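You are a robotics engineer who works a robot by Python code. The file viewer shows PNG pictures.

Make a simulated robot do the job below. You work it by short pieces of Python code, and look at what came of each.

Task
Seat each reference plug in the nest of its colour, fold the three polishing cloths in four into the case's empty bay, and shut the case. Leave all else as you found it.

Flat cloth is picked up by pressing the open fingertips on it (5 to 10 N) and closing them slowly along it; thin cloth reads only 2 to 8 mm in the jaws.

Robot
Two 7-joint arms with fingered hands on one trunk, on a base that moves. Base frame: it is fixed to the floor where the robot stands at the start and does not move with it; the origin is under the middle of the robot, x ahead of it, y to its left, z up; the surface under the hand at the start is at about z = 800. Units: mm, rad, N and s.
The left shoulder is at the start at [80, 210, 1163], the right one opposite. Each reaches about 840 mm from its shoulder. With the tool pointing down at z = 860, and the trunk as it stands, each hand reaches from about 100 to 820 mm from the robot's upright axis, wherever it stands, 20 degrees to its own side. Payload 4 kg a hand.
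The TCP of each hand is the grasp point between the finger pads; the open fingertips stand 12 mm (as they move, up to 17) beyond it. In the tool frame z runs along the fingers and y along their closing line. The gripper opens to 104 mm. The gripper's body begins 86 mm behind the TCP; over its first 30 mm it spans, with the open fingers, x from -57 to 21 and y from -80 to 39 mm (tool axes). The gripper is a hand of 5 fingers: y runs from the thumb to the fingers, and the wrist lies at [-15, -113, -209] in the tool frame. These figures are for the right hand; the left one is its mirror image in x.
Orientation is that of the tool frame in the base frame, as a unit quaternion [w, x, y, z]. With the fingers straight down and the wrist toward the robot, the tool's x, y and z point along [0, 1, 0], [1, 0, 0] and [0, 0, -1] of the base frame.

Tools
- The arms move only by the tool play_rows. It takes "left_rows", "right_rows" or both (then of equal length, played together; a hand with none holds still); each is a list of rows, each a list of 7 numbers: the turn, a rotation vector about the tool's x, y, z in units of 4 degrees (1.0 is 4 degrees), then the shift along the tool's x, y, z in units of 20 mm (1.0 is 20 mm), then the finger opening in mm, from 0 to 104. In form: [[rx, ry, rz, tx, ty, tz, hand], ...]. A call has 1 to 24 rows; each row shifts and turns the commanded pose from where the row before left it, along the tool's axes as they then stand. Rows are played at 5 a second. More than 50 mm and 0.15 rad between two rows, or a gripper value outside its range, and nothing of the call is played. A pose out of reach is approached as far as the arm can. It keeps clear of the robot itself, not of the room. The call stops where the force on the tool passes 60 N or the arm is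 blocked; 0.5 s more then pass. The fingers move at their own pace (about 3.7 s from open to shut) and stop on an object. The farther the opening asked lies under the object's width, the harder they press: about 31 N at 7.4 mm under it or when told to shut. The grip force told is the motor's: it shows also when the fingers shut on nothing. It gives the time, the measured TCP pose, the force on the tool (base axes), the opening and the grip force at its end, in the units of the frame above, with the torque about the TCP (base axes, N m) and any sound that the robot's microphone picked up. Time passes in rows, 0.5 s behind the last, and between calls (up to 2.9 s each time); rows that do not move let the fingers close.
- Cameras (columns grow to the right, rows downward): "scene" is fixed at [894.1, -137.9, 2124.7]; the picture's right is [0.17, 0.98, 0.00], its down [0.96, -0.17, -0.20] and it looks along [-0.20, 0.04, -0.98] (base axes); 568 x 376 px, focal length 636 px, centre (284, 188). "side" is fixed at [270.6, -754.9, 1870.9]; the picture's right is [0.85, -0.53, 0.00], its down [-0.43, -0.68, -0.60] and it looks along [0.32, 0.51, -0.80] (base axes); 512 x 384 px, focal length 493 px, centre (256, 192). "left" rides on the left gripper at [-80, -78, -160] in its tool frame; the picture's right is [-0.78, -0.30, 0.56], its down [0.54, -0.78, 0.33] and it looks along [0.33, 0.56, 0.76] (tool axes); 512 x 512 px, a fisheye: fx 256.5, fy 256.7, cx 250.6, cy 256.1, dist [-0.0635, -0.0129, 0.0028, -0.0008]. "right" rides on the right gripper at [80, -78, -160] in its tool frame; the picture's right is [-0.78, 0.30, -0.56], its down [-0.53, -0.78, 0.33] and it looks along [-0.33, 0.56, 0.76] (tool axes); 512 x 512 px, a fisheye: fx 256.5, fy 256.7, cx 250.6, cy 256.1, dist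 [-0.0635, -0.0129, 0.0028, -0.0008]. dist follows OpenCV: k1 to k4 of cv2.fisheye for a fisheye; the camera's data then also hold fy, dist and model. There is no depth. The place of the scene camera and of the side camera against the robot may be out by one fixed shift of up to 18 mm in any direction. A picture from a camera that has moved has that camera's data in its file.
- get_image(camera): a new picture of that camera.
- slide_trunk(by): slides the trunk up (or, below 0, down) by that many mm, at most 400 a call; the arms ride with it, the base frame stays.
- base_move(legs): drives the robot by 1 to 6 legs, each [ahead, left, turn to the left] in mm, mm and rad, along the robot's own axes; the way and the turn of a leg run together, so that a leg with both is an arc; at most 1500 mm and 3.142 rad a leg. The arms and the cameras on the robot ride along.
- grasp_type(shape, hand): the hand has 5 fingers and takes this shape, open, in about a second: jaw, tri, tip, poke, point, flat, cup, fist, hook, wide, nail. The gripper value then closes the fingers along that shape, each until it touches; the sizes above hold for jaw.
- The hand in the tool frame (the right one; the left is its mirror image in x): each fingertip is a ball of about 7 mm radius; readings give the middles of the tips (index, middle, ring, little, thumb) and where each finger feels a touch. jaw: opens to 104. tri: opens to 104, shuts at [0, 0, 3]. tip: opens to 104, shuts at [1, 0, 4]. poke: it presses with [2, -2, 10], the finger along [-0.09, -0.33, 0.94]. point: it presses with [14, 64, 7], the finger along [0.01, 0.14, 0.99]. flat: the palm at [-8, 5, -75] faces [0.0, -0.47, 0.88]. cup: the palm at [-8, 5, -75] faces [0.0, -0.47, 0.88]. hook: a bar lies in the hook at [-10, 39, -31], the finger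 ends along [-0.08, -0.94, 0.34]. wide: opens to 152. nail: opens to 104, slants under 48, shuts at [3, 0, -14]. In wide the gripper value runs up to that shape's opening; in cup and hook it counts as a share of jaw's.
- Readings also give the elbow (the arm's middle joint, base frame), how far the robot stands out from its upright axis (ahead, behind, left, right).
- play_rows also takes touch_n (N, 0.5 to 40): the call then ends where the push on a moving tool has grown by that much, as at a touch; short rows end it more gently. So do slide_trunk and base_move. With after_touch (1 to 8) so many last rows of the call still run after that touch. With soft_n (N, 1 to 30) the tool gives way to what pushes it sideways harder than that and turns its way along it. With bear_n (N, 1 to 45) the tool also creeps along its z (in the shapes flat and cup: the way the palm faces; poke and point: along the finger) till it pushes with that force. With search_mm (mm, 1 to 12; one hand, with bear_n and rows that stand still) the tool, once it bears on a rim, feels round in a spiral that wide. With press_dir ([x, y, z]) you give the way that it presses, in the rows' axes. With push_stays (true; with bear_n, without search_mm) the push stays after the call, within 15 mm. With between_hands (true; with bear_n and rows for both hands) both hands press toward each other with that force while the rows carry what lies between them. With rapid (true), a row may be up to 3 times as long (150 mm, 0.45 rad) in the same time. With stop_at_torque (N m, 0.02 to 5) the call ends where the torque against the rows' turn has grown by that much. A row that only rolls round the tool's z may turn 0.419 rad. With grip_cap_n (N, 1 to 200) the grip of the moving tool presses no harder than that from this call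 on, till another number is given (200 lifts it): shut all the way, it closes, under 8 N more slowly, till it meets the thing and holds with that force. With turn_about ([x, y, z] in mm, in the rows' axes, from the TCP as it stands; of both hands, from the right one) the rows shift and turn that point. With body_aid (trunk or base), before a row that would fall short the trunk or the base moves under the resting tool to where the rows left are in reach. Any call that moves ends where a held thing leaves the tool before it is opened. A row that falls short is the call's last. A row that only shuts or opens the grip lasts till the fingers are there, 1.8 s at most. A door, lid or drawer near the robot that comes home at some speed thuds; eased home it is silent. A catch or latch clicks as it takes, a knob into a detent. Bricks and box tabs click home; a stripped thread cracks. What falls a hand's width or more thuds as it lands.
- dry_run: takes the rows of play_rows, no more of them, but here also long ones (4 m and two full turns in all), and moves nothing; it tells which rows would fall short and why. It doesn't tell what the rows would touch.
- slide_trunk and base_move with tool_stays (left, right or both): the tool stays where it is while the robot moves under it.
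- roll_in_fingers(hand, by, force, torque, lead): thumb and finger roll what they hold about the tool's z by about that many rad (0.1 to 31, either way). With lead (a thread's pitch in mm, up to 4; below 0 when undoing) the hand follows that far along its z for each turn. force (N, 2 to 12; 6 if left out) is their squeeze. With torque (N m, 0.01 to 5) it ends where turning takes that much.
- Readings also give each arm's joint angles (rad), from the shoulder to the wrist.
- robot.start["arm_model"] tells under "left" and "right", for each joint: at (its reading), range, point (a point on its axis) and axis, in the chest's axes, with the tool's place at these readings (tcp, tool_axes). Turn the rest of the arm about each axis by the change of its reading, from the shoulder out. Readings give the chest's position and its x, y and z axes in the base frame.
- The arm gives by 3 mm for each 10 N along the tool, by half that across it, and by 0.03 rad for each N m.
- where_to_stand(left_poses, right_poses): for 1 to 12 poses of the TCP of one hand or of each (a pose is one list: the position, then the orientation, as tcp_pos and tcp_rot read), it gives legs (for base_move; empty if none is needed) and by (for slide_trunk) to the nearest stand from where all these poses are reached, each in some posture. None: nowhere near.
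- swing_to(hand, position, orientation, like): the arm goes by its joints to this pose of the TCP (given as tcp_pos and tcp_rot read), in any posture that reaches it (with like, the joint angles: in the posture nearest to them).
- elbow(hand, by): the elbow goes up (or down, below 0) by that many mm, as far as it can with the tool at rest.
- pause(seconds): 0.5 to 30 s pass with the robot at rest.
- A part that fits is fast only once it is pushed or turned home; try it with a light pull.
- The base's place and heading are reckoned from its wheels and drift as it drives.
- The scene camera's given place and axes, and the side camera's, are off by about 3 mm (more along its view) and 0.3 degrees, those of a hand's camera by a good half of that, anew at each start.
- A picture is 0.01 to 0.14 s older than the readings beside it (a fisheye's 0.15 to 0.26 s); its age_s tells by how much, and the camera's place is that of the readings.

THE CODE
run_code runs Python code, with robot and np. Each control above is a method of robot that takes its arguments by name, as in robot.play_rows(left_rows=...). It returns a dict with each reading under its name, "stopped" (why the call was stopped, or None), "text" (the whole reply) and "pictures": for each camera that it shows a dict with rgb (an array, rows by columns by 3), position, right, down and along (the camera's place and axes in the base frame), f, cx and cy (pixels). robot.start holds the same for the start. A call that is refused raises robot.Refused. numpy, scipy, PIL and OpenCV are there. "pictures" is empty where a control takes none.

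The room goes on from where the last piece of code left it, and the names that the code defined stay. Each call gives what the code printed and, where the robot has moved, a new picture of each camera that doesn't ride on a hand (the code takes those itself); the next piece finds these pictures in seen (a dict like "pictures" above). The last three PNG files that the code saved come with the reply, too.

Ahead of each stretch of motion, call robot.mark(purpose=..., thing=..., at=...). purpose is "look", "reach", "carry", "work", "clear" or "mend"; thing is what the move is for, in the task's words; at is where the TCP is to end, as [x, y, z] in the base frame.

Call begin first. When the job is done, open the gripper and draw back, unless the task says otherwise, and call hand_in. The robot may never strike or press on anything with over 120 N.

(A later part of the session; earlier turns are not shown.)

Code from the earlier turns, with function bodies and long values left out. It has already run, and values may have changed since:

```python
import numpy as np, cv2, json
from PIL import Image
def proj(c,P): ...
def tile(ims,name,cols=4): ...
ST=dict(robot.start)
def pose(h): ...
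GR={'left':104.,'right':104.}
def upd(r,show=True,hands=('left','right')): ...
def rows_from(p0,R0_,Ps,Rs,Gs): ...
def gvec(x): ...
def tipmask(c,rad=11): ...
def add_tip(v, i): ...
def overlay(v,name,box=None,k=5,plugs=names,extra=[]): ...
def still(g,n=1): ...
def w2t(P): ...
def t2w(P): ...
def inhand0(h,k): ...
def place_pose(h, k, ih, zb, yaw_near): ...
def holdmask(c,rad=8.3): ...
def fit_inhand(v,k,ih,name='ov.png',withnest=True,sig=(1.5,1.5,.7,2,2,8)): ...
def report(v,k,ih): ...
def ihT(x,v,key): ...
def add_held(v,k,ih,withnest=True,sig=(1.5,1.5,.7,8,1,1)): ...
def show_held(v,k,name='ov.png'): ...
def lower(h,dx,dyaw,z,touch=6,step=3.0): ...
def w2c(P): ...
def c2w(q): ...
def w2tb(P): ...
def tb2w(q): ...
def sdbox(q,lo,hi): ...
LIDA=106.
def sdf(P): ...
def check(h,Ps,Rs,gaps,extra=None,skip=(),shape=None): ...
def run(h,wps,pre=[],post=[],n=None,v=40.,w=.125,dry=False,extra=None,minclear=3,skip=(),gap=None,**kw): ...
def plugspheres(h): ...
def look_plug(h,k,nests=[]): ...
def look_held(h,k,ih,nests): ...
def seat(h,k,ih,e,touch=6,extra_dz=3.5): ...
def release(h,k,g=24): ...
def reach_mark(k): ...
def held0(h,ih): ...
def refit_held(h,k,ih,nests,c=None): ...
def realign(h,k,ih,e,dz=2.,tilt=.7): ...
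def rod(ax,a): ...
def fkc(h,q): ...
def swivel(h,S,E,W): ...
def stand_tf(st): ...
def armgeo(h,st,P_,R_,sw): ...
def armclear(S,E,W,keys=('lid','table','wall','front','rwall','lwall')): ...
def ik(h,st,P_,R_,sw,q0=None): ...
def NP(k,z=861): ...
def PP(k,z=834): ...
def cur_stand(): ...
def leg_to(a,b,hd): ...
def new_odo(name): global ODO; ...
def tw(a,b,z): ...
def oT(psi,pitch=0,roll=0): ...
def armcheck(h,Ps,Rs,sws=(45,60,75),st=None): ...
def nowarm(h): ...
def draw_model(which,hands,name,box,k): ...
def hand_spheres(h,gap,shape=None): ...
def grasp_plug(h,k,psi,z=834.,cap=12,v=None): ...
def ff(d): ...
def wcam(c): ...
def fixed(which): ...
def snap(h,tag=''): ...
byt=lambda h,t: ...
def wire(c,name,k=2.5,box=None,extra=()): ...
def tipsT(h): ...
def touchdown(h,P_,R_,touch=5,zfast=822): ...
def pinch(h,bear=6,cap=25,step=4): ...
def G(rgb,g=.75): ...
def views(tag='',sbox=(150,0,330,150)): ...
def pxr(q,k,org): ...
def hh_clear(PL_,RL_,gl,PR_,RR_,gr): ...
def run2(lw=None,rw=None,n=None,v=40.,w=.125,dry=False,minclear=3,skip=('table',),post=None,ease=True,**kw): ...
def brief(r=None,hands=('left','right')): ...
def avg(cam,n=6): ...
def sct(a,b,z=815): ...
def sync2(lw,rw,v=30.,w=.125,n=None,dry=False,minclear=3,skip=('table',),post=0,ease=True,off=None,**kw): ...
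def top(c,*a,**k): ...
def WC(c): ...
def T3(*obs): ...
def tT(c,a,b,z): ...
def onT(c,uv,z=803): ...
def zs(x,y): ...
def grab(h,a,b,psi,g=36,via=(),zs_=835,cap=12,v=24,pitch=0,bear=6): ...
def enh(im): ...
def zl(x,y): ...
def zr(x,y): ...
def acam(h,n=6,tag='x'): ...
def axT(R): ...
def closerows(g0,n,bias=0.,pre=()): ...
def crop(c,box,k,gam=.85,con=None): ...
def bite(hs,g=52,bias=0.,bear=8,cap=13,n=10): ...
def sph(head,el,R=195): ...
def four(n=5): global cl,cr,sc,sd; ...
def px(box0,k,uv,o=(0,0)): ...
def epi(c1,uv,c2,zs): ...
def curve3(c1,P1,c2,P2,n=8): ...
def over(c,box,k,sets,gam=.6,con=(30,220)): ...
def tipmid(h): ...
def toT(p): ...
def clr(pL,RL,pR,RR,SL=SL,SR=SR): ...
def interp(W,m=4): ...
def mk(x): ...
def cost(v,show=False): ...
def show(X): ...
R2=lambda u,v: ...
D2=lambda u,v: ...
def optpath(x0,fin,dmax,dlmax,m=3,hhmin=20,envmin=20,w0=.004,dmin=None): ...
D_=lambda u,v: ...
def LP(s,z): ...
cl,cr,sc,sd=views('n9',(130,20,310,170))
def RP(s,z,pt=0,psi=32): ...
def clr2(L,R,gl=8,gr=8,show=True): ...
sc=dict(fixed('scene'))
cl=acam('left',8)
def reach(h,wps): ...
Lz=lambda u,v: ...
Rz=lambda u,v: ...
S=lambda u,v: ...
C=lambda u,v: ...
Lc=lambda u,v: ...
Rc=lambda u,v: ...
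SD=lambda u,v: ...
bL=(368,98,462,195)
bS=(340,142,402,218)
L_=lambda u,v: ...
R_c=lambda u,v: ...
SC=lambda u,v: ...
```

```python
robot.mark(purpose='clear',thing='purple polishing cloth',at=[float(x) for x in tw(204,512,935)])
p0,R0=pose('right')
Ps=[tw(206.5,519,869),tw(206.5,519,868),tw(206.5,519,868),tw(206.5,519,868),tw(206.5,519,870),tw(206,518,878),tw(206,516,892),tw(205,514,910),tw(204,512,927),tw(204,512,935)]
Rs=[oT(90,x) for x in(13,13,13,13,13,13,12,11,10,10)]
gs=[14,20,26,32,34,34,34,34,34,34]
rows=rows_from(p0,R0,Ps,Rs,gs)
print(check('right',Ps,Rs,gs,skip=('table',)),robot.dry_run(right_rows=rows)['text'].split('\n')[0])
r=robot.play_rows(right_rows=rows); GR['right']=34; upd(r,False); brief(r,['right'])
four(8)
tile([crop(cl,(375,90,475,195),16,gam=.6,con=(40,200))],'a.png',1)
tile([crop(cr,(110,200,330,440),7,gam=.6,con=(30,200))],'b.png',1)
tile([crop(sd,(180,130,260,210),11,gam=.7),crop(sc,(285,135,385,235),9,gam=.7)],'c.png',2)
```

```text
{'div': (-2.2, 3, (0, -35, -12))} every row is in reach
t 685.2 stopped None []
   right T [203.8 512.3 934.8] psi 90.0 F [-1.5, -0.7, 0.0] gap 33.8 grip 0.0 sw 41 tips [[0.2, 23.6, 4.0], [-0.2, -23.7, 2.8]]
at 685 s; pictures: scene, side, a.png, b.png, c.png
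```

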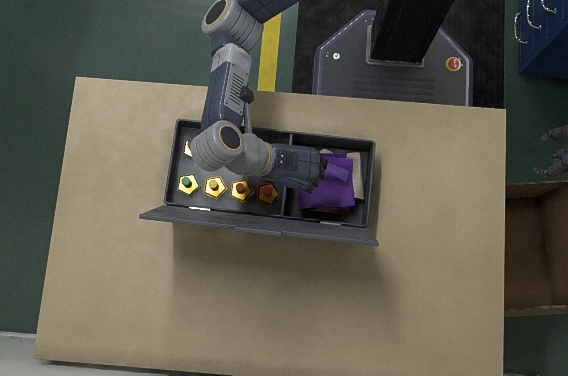

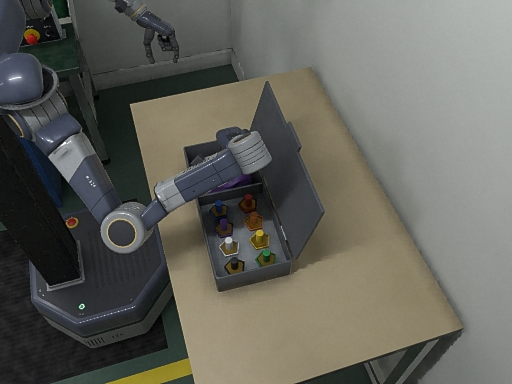

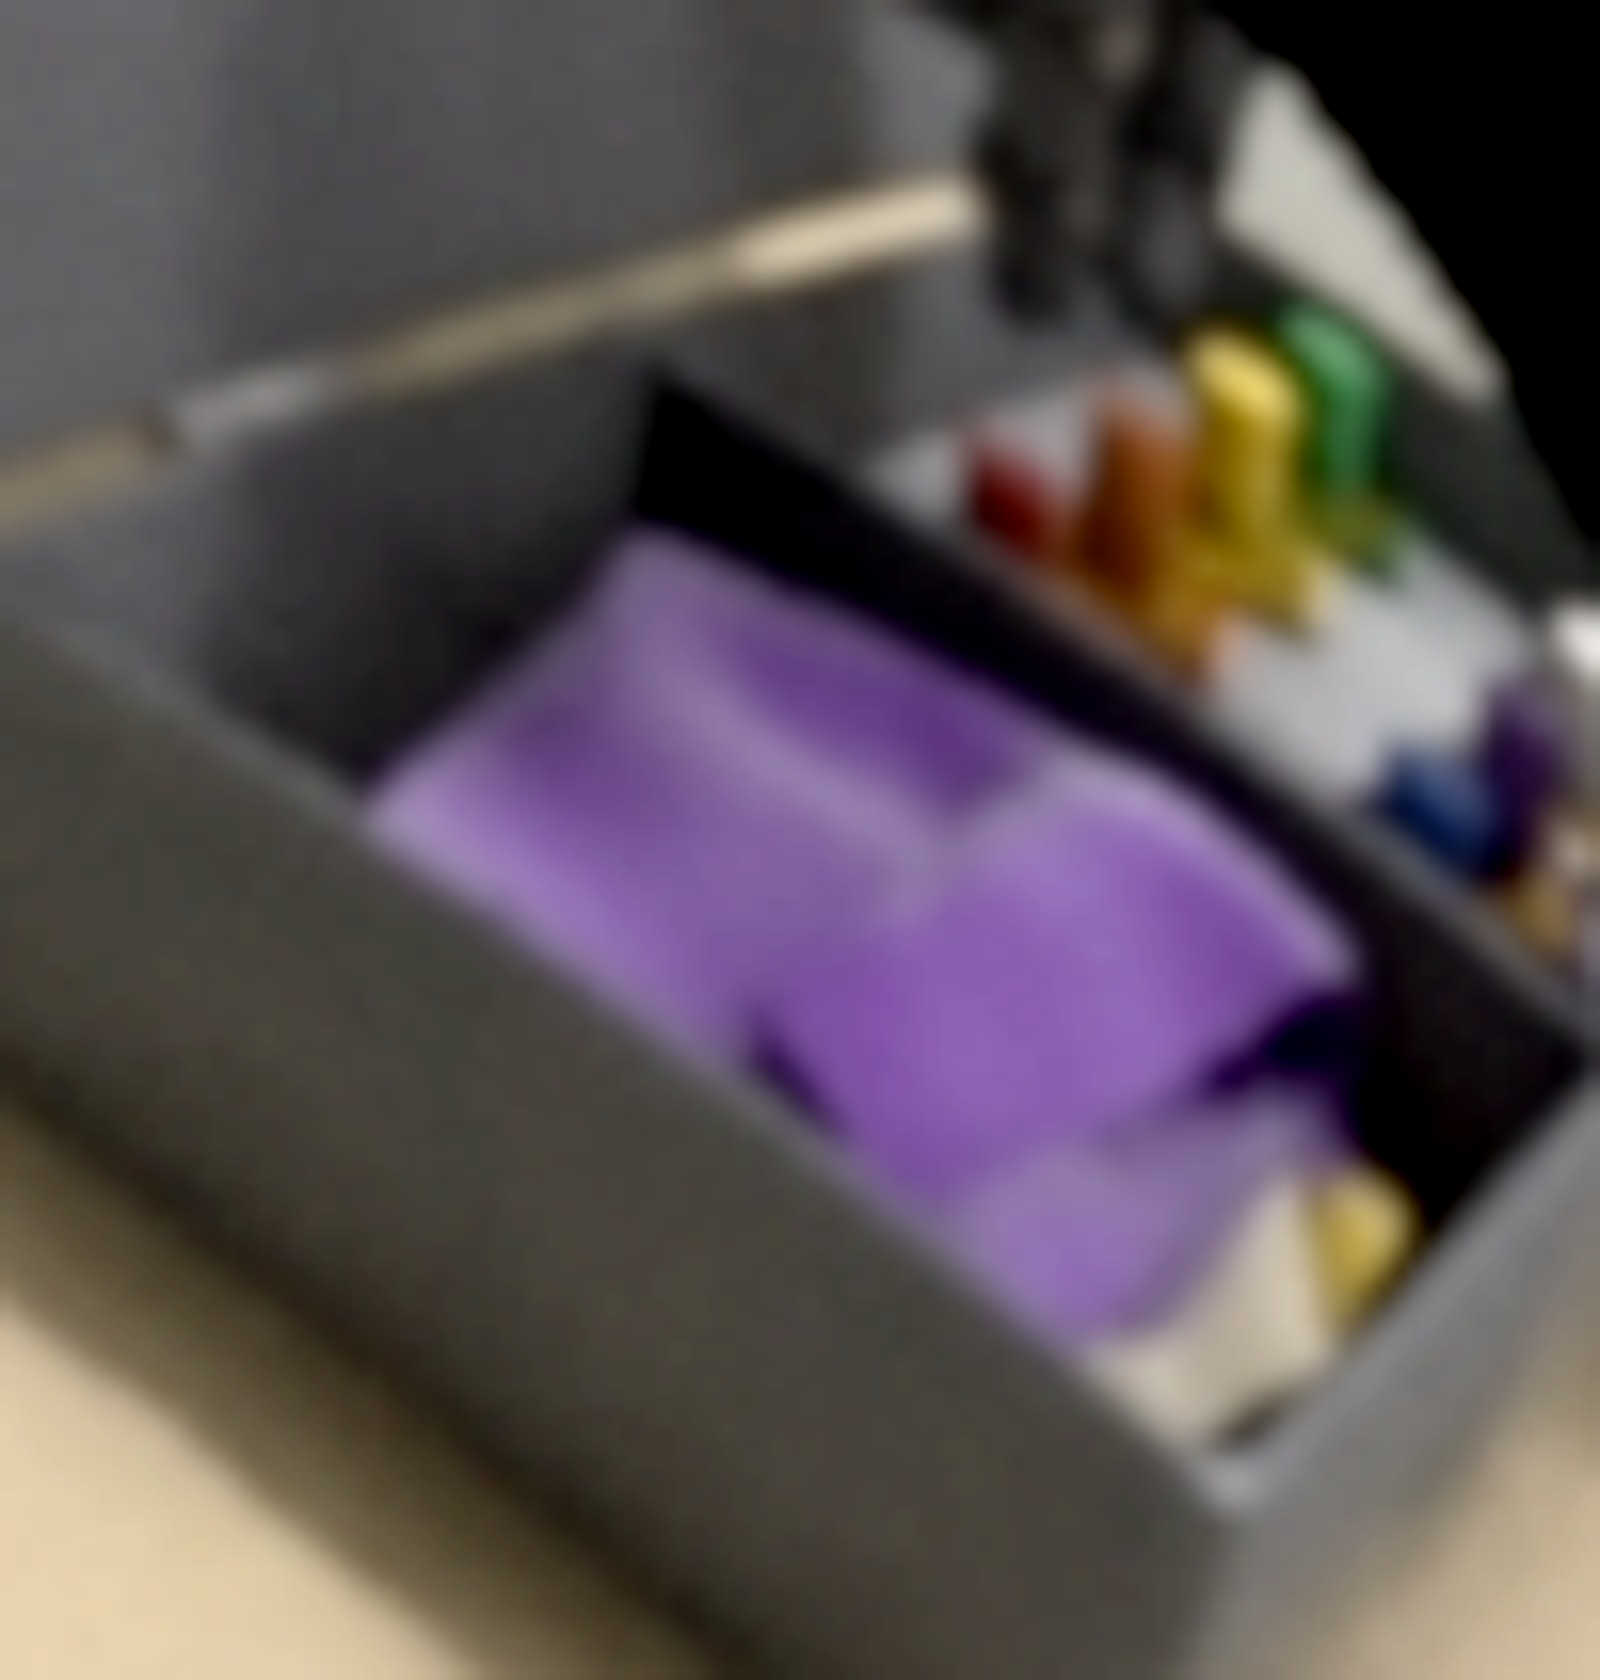

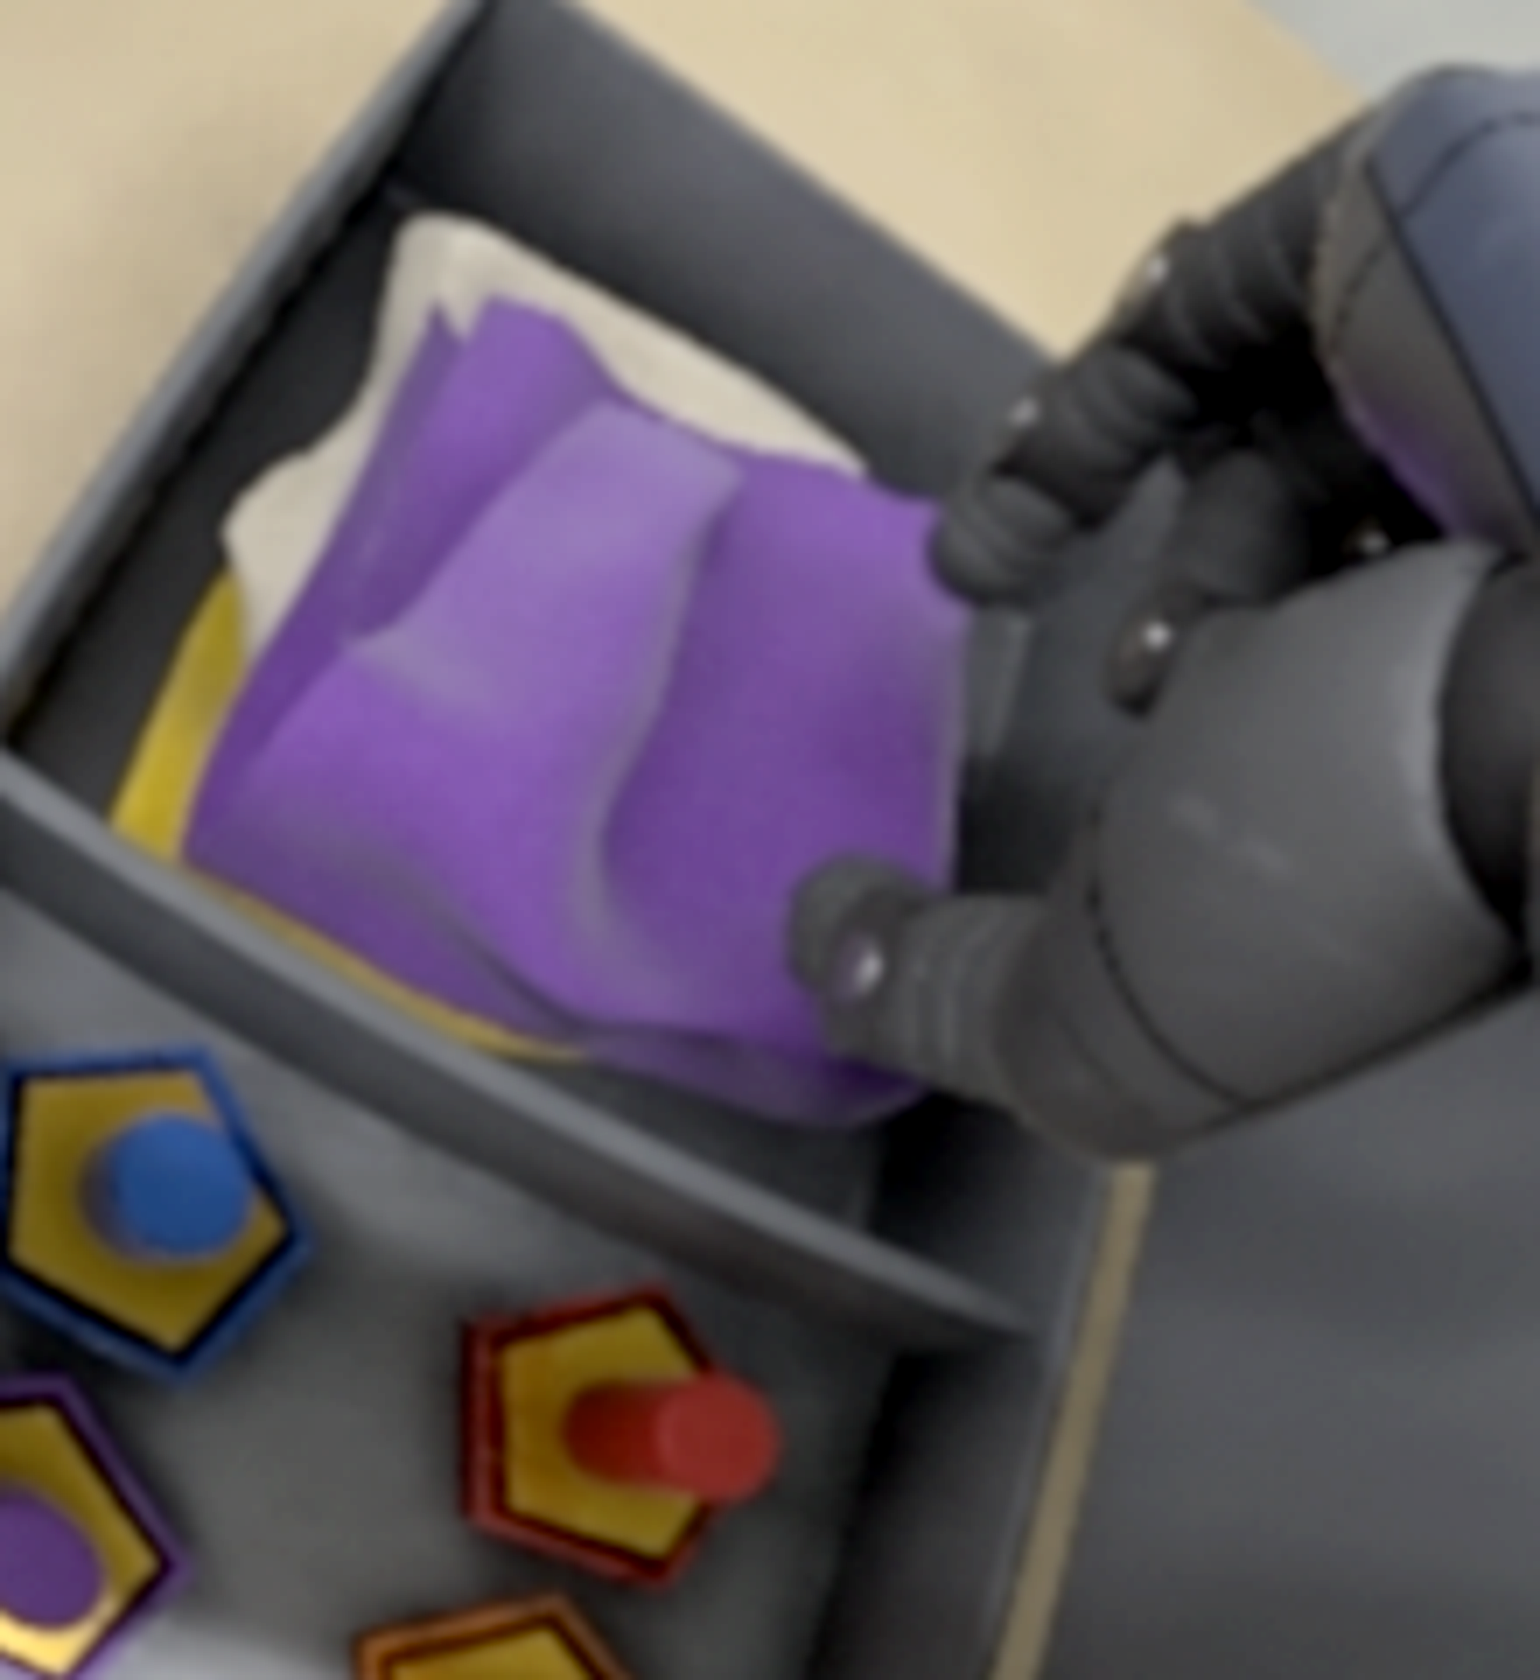

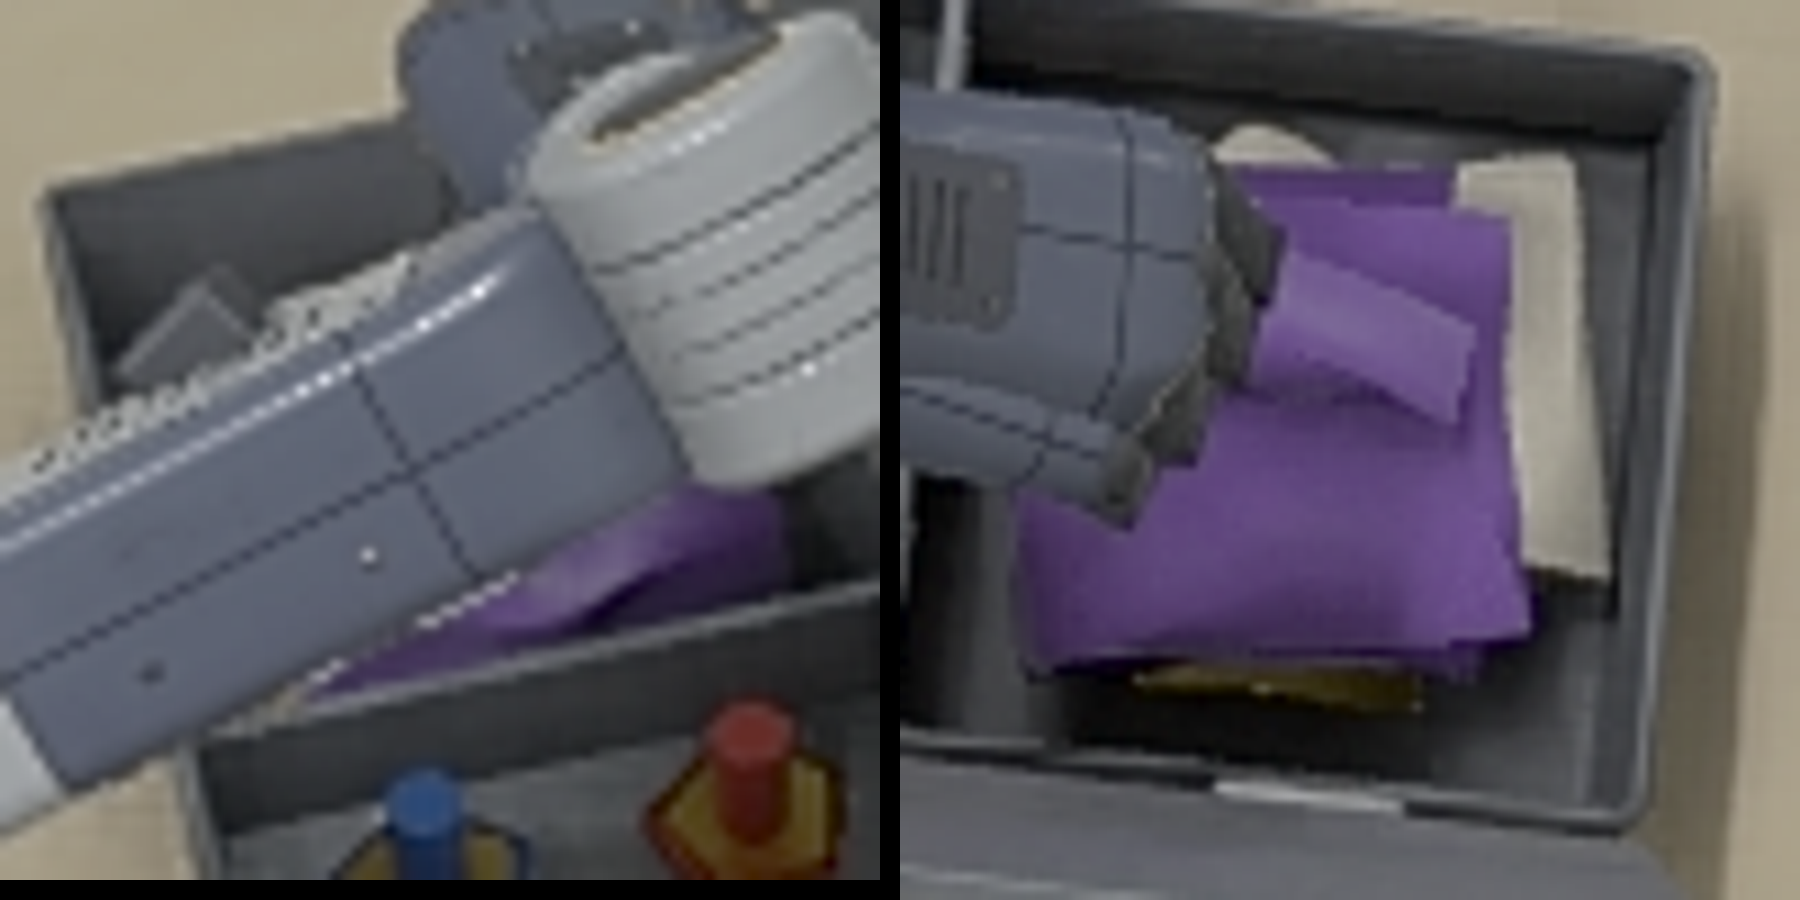

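```python
L_=lambda u,v:(cl,px((375,90),16,(u,v))); R_c=lambda u,v:(cr,px((110,200),7,(u,v))); SC=lambda u,v:(sc,px((285,135),9,(u,v),(900,0))); SD=lambda u,v:(sd,px((180,130),11,(u,v)))
print('crest end',T3(R_c(740,470),SC(1458,422),L_(765,1010)),T3(R_c(740,470),SC(1458,422)))
print('top corner',T3(R_c(610,403),SC(1475,327)))
print('2nd corner',T3(R_c(487,298),SC(1508,218)))
print('low corner',T3(R_c(437,305),SC(1458,172)))
print('hem bump',T3(R_c(355,645),SC(1295,250)),T3(R_c(355,645),L_(1340,990)))
print('far right corner',T3(R_c(850,1125),SC(1035,675),L_(640,530)))
print('far left',T3(R_c(975,600),SC(1528,635)))
print('near right',T3(R_c(185,860),L_(1360,1160)))
print('crest mid',T3(R_c(585,880),L_(1080,780)))
tile([top(cr,100,300,465,660,z=852,k=4.6,grid=20,gam=.6),top(sc,100,300,465,660,z=852,k=4.6,grid=20,gam=.6)],'a.png',2)
```

```text
crest end (array([200.7, 600. , 849.1]), array([-0.3, -0.1, -0.2, -0.4, -0.8, -0.3])) (array([201.3, 600.6, 848.4]), array([ 0.,  0.,  0., -0.]))
top corner (array([177.1, 603.9, 840.7]), array([ 0.,  0.,  0., -0.]))
2nd corner (array([149.6, 610.6, 838.1]), array([ 0.1,  0.2,  0.2, -0.3]))
low corner (array([141.9, 597.8, 845. ]), array([ 0. ,  0.1,  0.1, -0.1]))
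hem bump (array([158.8, 559.2, 802.5]), array([-0.7, -1.9, -2.3,  2.7])) (array([152.2, 525.1, 863.1]), array([-0.9, -0.3, -1.6, -0.9]))
far right corner (array([262.2, 505.3, 840.3]), array([ 3.3, -0.1, -1.8, -1.5,  1.5,  4.9]))
far left (array([254.2, 613.7, 840.6]), array([-0.9, -2.6, -3.1,  2.9]))
near right (array([147.1, 496.9, 827.8]), array([-0.5, -0.2, -1.1, -0.5]))
crest mid (array([196.3, 512.6, 859.7]), array([-0.6, -0.1, -1. , -0.8]))
at 685 s; pictures: a.png
```

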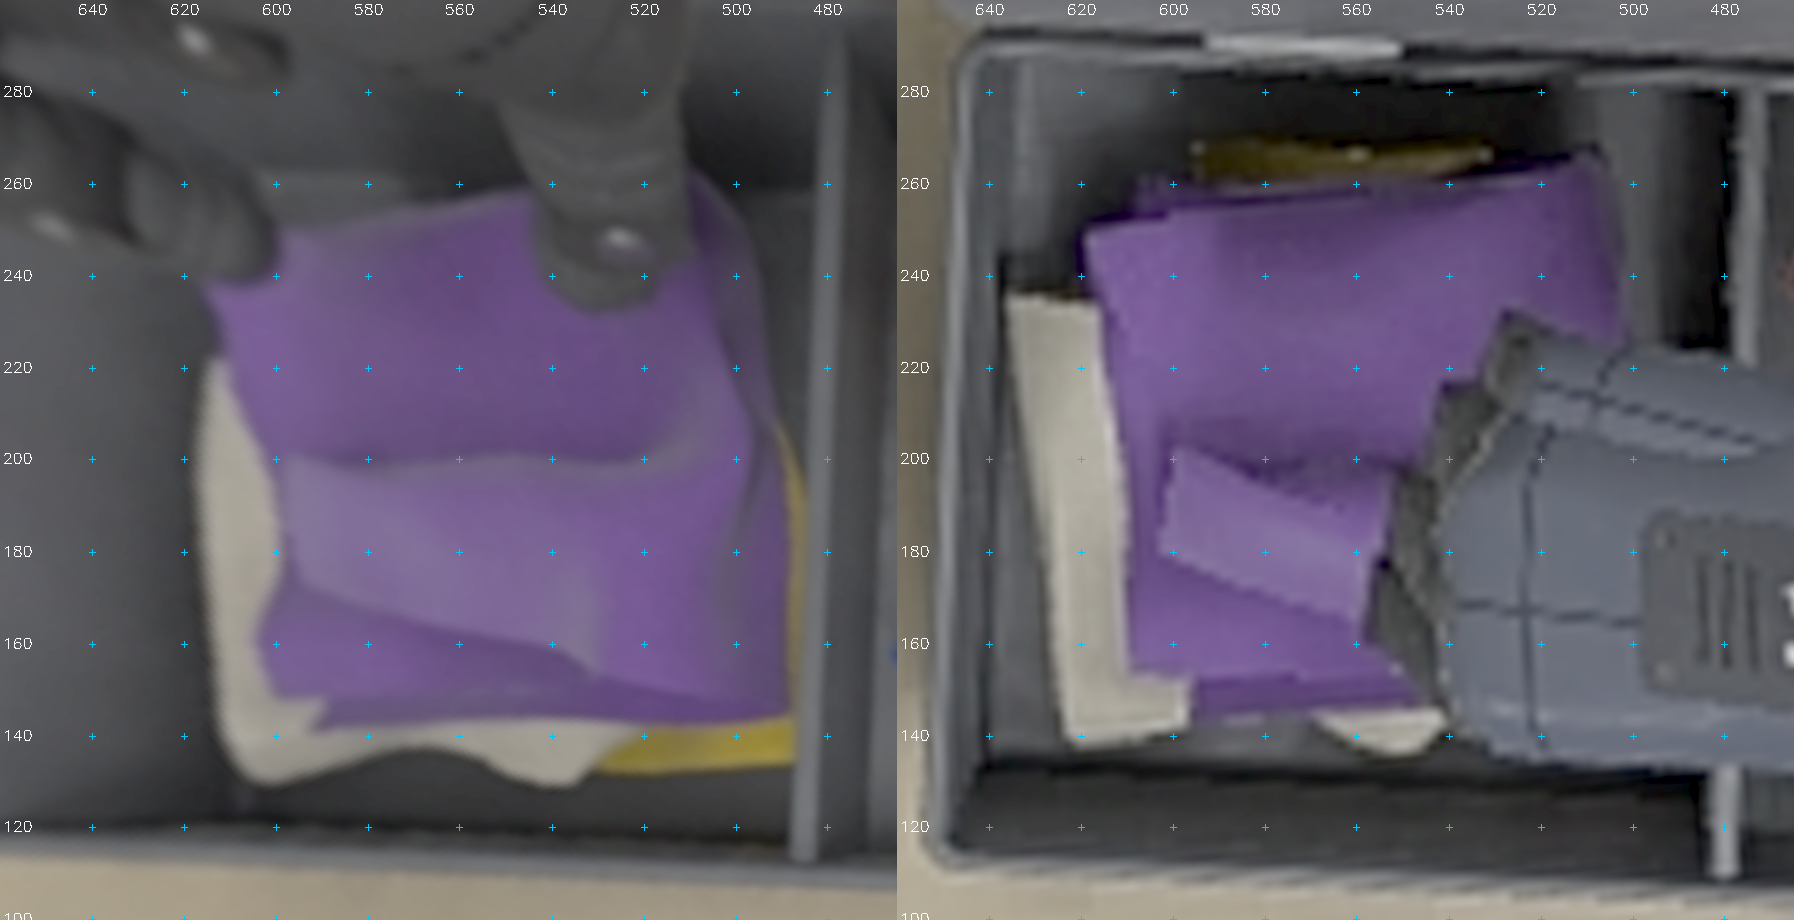

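```python
print([n for n in('c2w','c2T','t2w','w2t','tb2w','w2tb','cw') if n in globals()], LIDA)
def lidpt(l,y,n,th=None):
    a=np.radians(LIDA if th is None else th); return np.array([92,0,872.])+l*np.array([-np.cos(a),0,np.sin(a)])+n*np.array([np.sin(a),0,np.cos(a)])+[0,y,0]
def overlay(c,box,k,th=None,gam=.7):
    im=np.array(crop(c,box,k,gam)); out=[(0,-120),(181,-120),(181,44),(200,44),(200,125),(181,125),(181,290),(0,290),(0,-120)]
    for n_,col in((0,(255,60,60)),(7,(60,255,255))):
        for (l0,y0),(l1,y1) in zip(out[:-1],out[1:]):
            for t in np.linspace(0,1,5):
                uv=proj(WC(c),c2w(lidpt(l0+(l1-l0)*t,y0+(y1-y0)*t,n_,th))[None])[0]
                if np.all(np.isfinite(uv)): cv2.circle(im,(int((uv[0]+.5-box[0])*k),int((uv[1]+.5-box[1])*k)),2,col,-1)
    return Image.fromarray(im)
overlay(sc,(130,195,390,260),7).save('a.png')
overlay(sd,(235,70,340,275),7).save('b.png')
overlay(cl,(325,15,450,135),10).save('c.png')
```

```text
['c2w', 't2w', 'w2t', 'tb2w', 'w2tb'] 106.0
at 685 s; pictures: a.png, b.png, c.png
```

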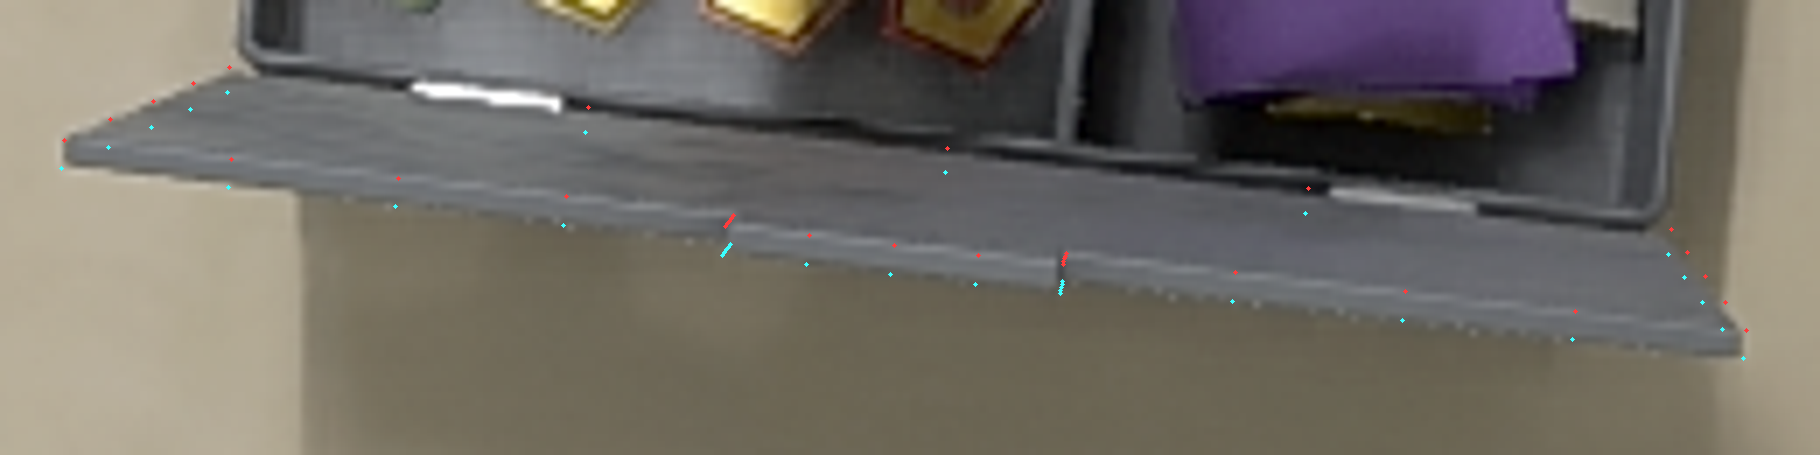

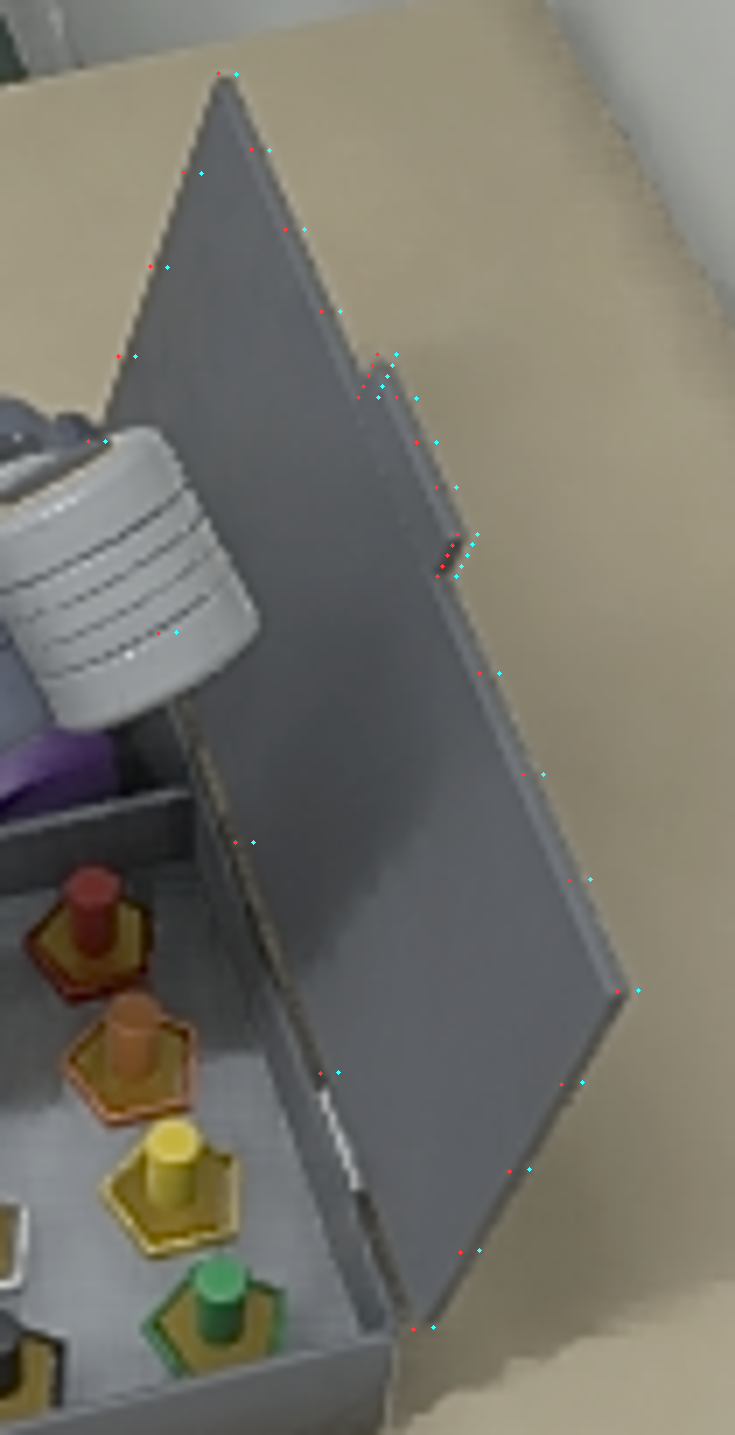

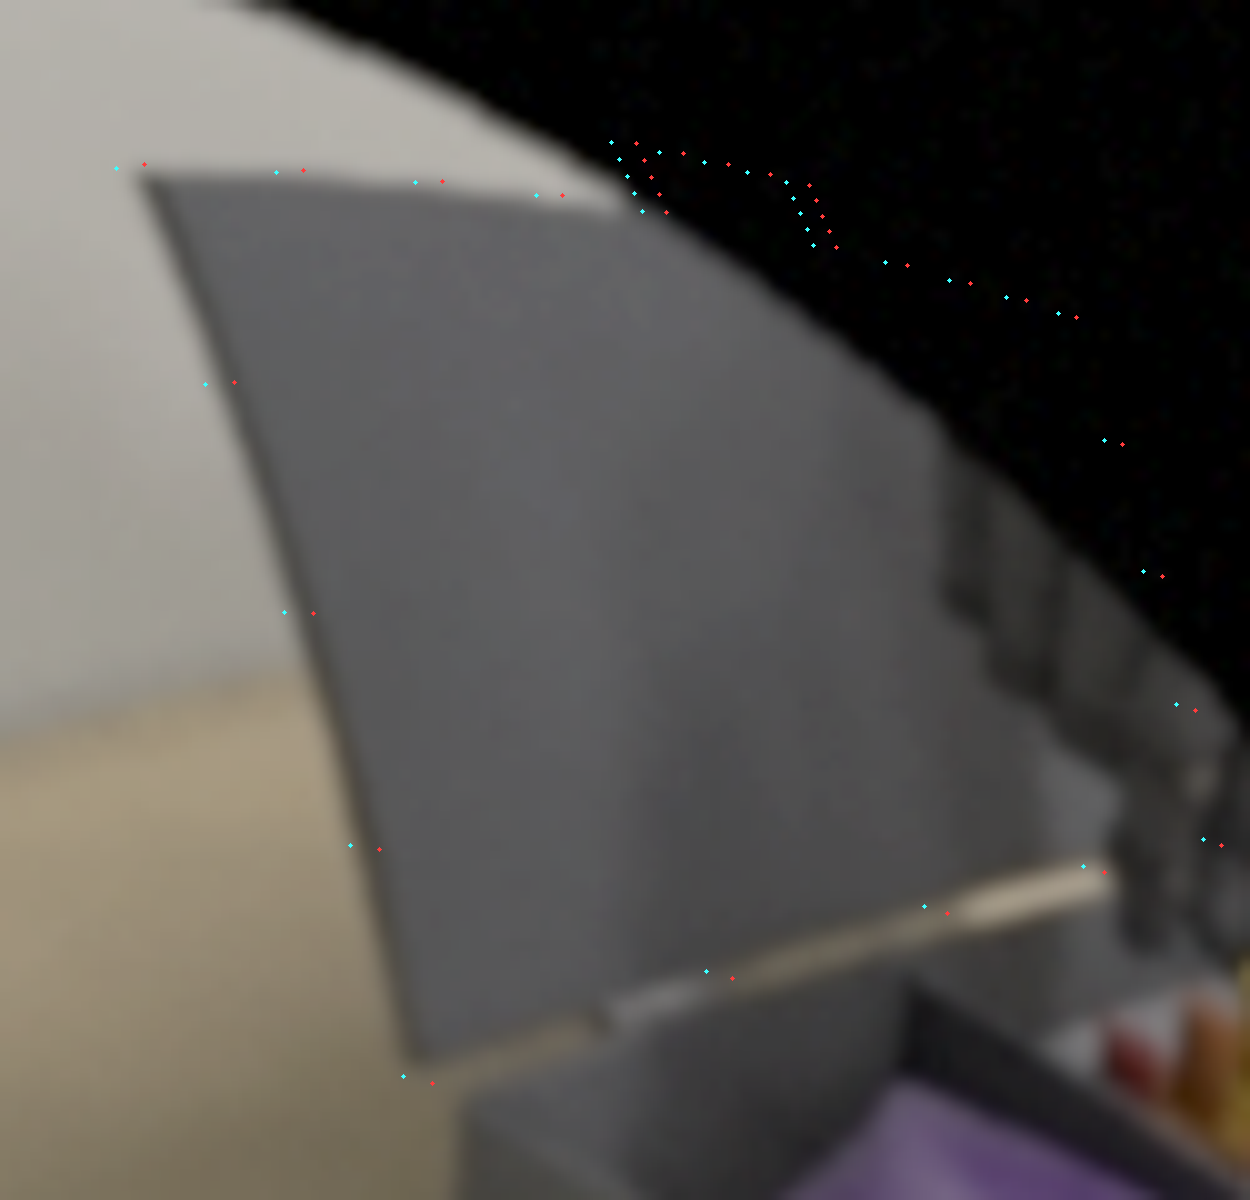

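```python
dT=w2tb(c2w([100,0,800]))-w2tb(c2w([0,0,800])); PSC=float(np.degrees(np.arctan2(dT[1],dT[0]))); print('case psi',PSC)
cw=lambda q:w2t(c2w(np.array(q,float)))
toC=lambda p:w2c(t2w(p))
print('tab T',toT(cw(lidpt(195,84,2))),'shut',toT(cw(lidpt(195,84,2,0))))
wp=[(tw(210,495,985),oT(68,9),30),(tw(245,462,1055),oT(30,7),26),(tw(300,440,1088),oT(5,5),24),(cw(lidpt(218,84,2)),oT(PSC,4),24)]
run2(rw=wp,v=30,w=.125,dry=True)
# the arc
def pit(th): return float(np.interp(th,[0,40,106],[62,40,4]))
arc=[(cw(lidpt(182,84,2,th)),oT(PSC,pit(th)),16) for th in(106,90,75,60,45,30,15,0)]
print(reach('right',wp+arc))
L0=LIDA
for th in(106,90,60,30,10,0):
    LIDA=th; p_=cw(lidpt(182 if th>5 else 190,84,2,th)); R_=oT(PSC,pit(th))
    S=hand_spheres('right',16); W=t2w(R_.apply(S[:,:3])+p_); d=sdf(W)
    print(th,{k:[(round(float(d[k][j]-S[j,3]),1),tuple(int(x) for x in S[j,:3])) for j in np.argsort(d[k]-S[:,3])[:3]] for k in('lid','front','table') if (d[k]-S[:,3]).min()<40},armcheck('right',[p_],[R_],sws=(0,40,80,120)))
LIDA=L0
```

```text
case psi -2.2177081266965293
tab T [ 343.72  438.32 1058.89] shut [ 93.24 448.02 874.  ]
right clear {'lid': (9.7, 15, (0, -19, 3))} arm {26: (98.0, 'lid', 0), 41: (98.0, 'lid', 0)} Dmax 443
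16 rows; hands apart (404, 0, (-3, 42, -10), (3, 38, -28)) ['every row is in reach']
(20, ['every row is in reach'])
106 {'lid': [(1.3, (-10, 20, -20)), (3.0, (-27, 20, -23)), (3.2, (-10, 0, -28))]} ({0: (79.0, 'front', 0), 40: (146.0, 'front', 0), 80: (177.0, 'lid', 0), 120: (177.0, 'lid', 0)}, 420)
90 {'lid': [(2.2, (-10, 0, -28)), (2.7, (-10, 20, -20)), (3.5, (3, 15, 4))]} ({0: (67.0, 'front', 0), 40: (156.0, 'front', 0), 80: (175.0, 'lid', 0), 120: (175.0, 'lid', 0)}, 345)
60 {'lid': [(2.0, (-10, 0, -28)), (2.9, (3, 15, 4)), (5.0, (-27, 0, -31))]} ({0: (71.0, 'table', 0), 40: (173.0, 'lid', 0), 80: (173.0, 'lid', 0), 120: (173.0, 'lid', 0)}, 219)
30 {'lid': [(1.3, (-10, 0, -28)), (1.5, (3, 15, 4)), (4.3, (-27, 0, -31))]} ({0: (172.0, 'lid', 0), 40: (172.0, 'lid', 0), 80: (172.0, 'lid', 0), 120: (172.0, 'lid', 0)}, 204)
10 {'lid': [(0.2, (3, 15, 4)), (1.8, (-10, 0, -28)), (4.8, (-27, 0, -31))], 'front': [(14.4, (0, -15, 3)), (21.9, (0, -27, -12)), (37.9, (0, -41, -30))]} ({0: (132.0, 'table', 0), 40: (132.0, 'table', 0), 80: (132.0, 'table', 0), 120: (132.0, 'table', 0)}, 277)
0 {'lid': [(-0.6, (3, 15, 4)), (5.2, (0, -15, 3)), (8.8, (-10, 0, -28))], 'front': [(6.9, (0, -15, 3)), (8.4, (3, 15, 4)), (23.6, (3, 25, -10))], 'table': [(39.4, (0, -41, -30)), (46.3, (0, -27, -12)), (47.3, (0, -50, -85))]} ({0: (109.0, 'table', 0), 40: (109.0, 'table', 0), 80: (109.0, 'table', 0), 120: (109.0, 'table', 0)}, 324)
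at 685 s; pictures: scene, side
```

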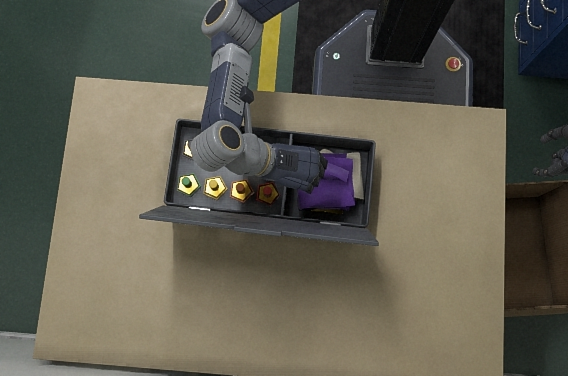

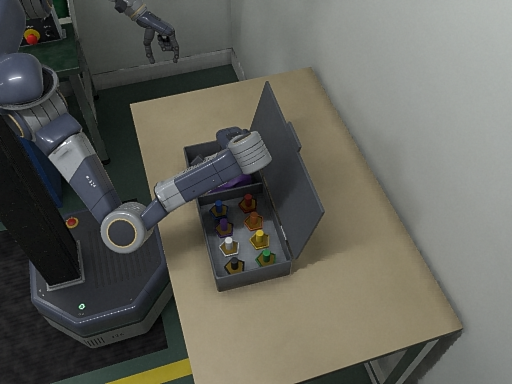

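```python
robot.mark(purpose='reach',thing="case's lid",at=[float(x) for x in cw(lidpt(181,76,2))])
wp=[(tw(210,495,985),oT(70,9),30),(tw(245,460,1055),oT(36,7),26),(tw(300,436,1086),oT(13,5),24),(cw(lidpt(216,76,2)),oT(PSC+8,4),24)]
r=run2(rw=wp,v=30,w=.125)
print(ST['right_joint angles'])
four(8)
overlay(cr,(0,0,512,512),3.6).save('a.png')
overlay(sd,(235,70,340,275),7).save('b.png')
tile([top(sc,95,300,235,660,z=850,k=4.4,grid=50,gam=.7)],'c.png',1)
```

```text
right clear {'lid': (8.6, 14, (0, -19, 3))} arm {26: (98.0, 'lid', 0), 41: (98.0, 'lid', 0)} Dmax 448
15 rows; hands apart (404, 0, (-3, 42, -10), (3, 38, -28)) ['every row is in reach']
t 688.5 stopped None []
   right T [ 349.2  430.5 1079.5] psi 5.9 F [-0.5, 0.2, 0.7] gap 25.2 grip 0.1 sw 54 tips [[0.5, 19.1, 3.2], [0.7, -20.0, 2.8]]
[0.939, 1.415, -0.913, 1.36, 1.121, -1.456, 0.136]
at 689 s; pictures: scene, side, a.png, b.png, c.png
```

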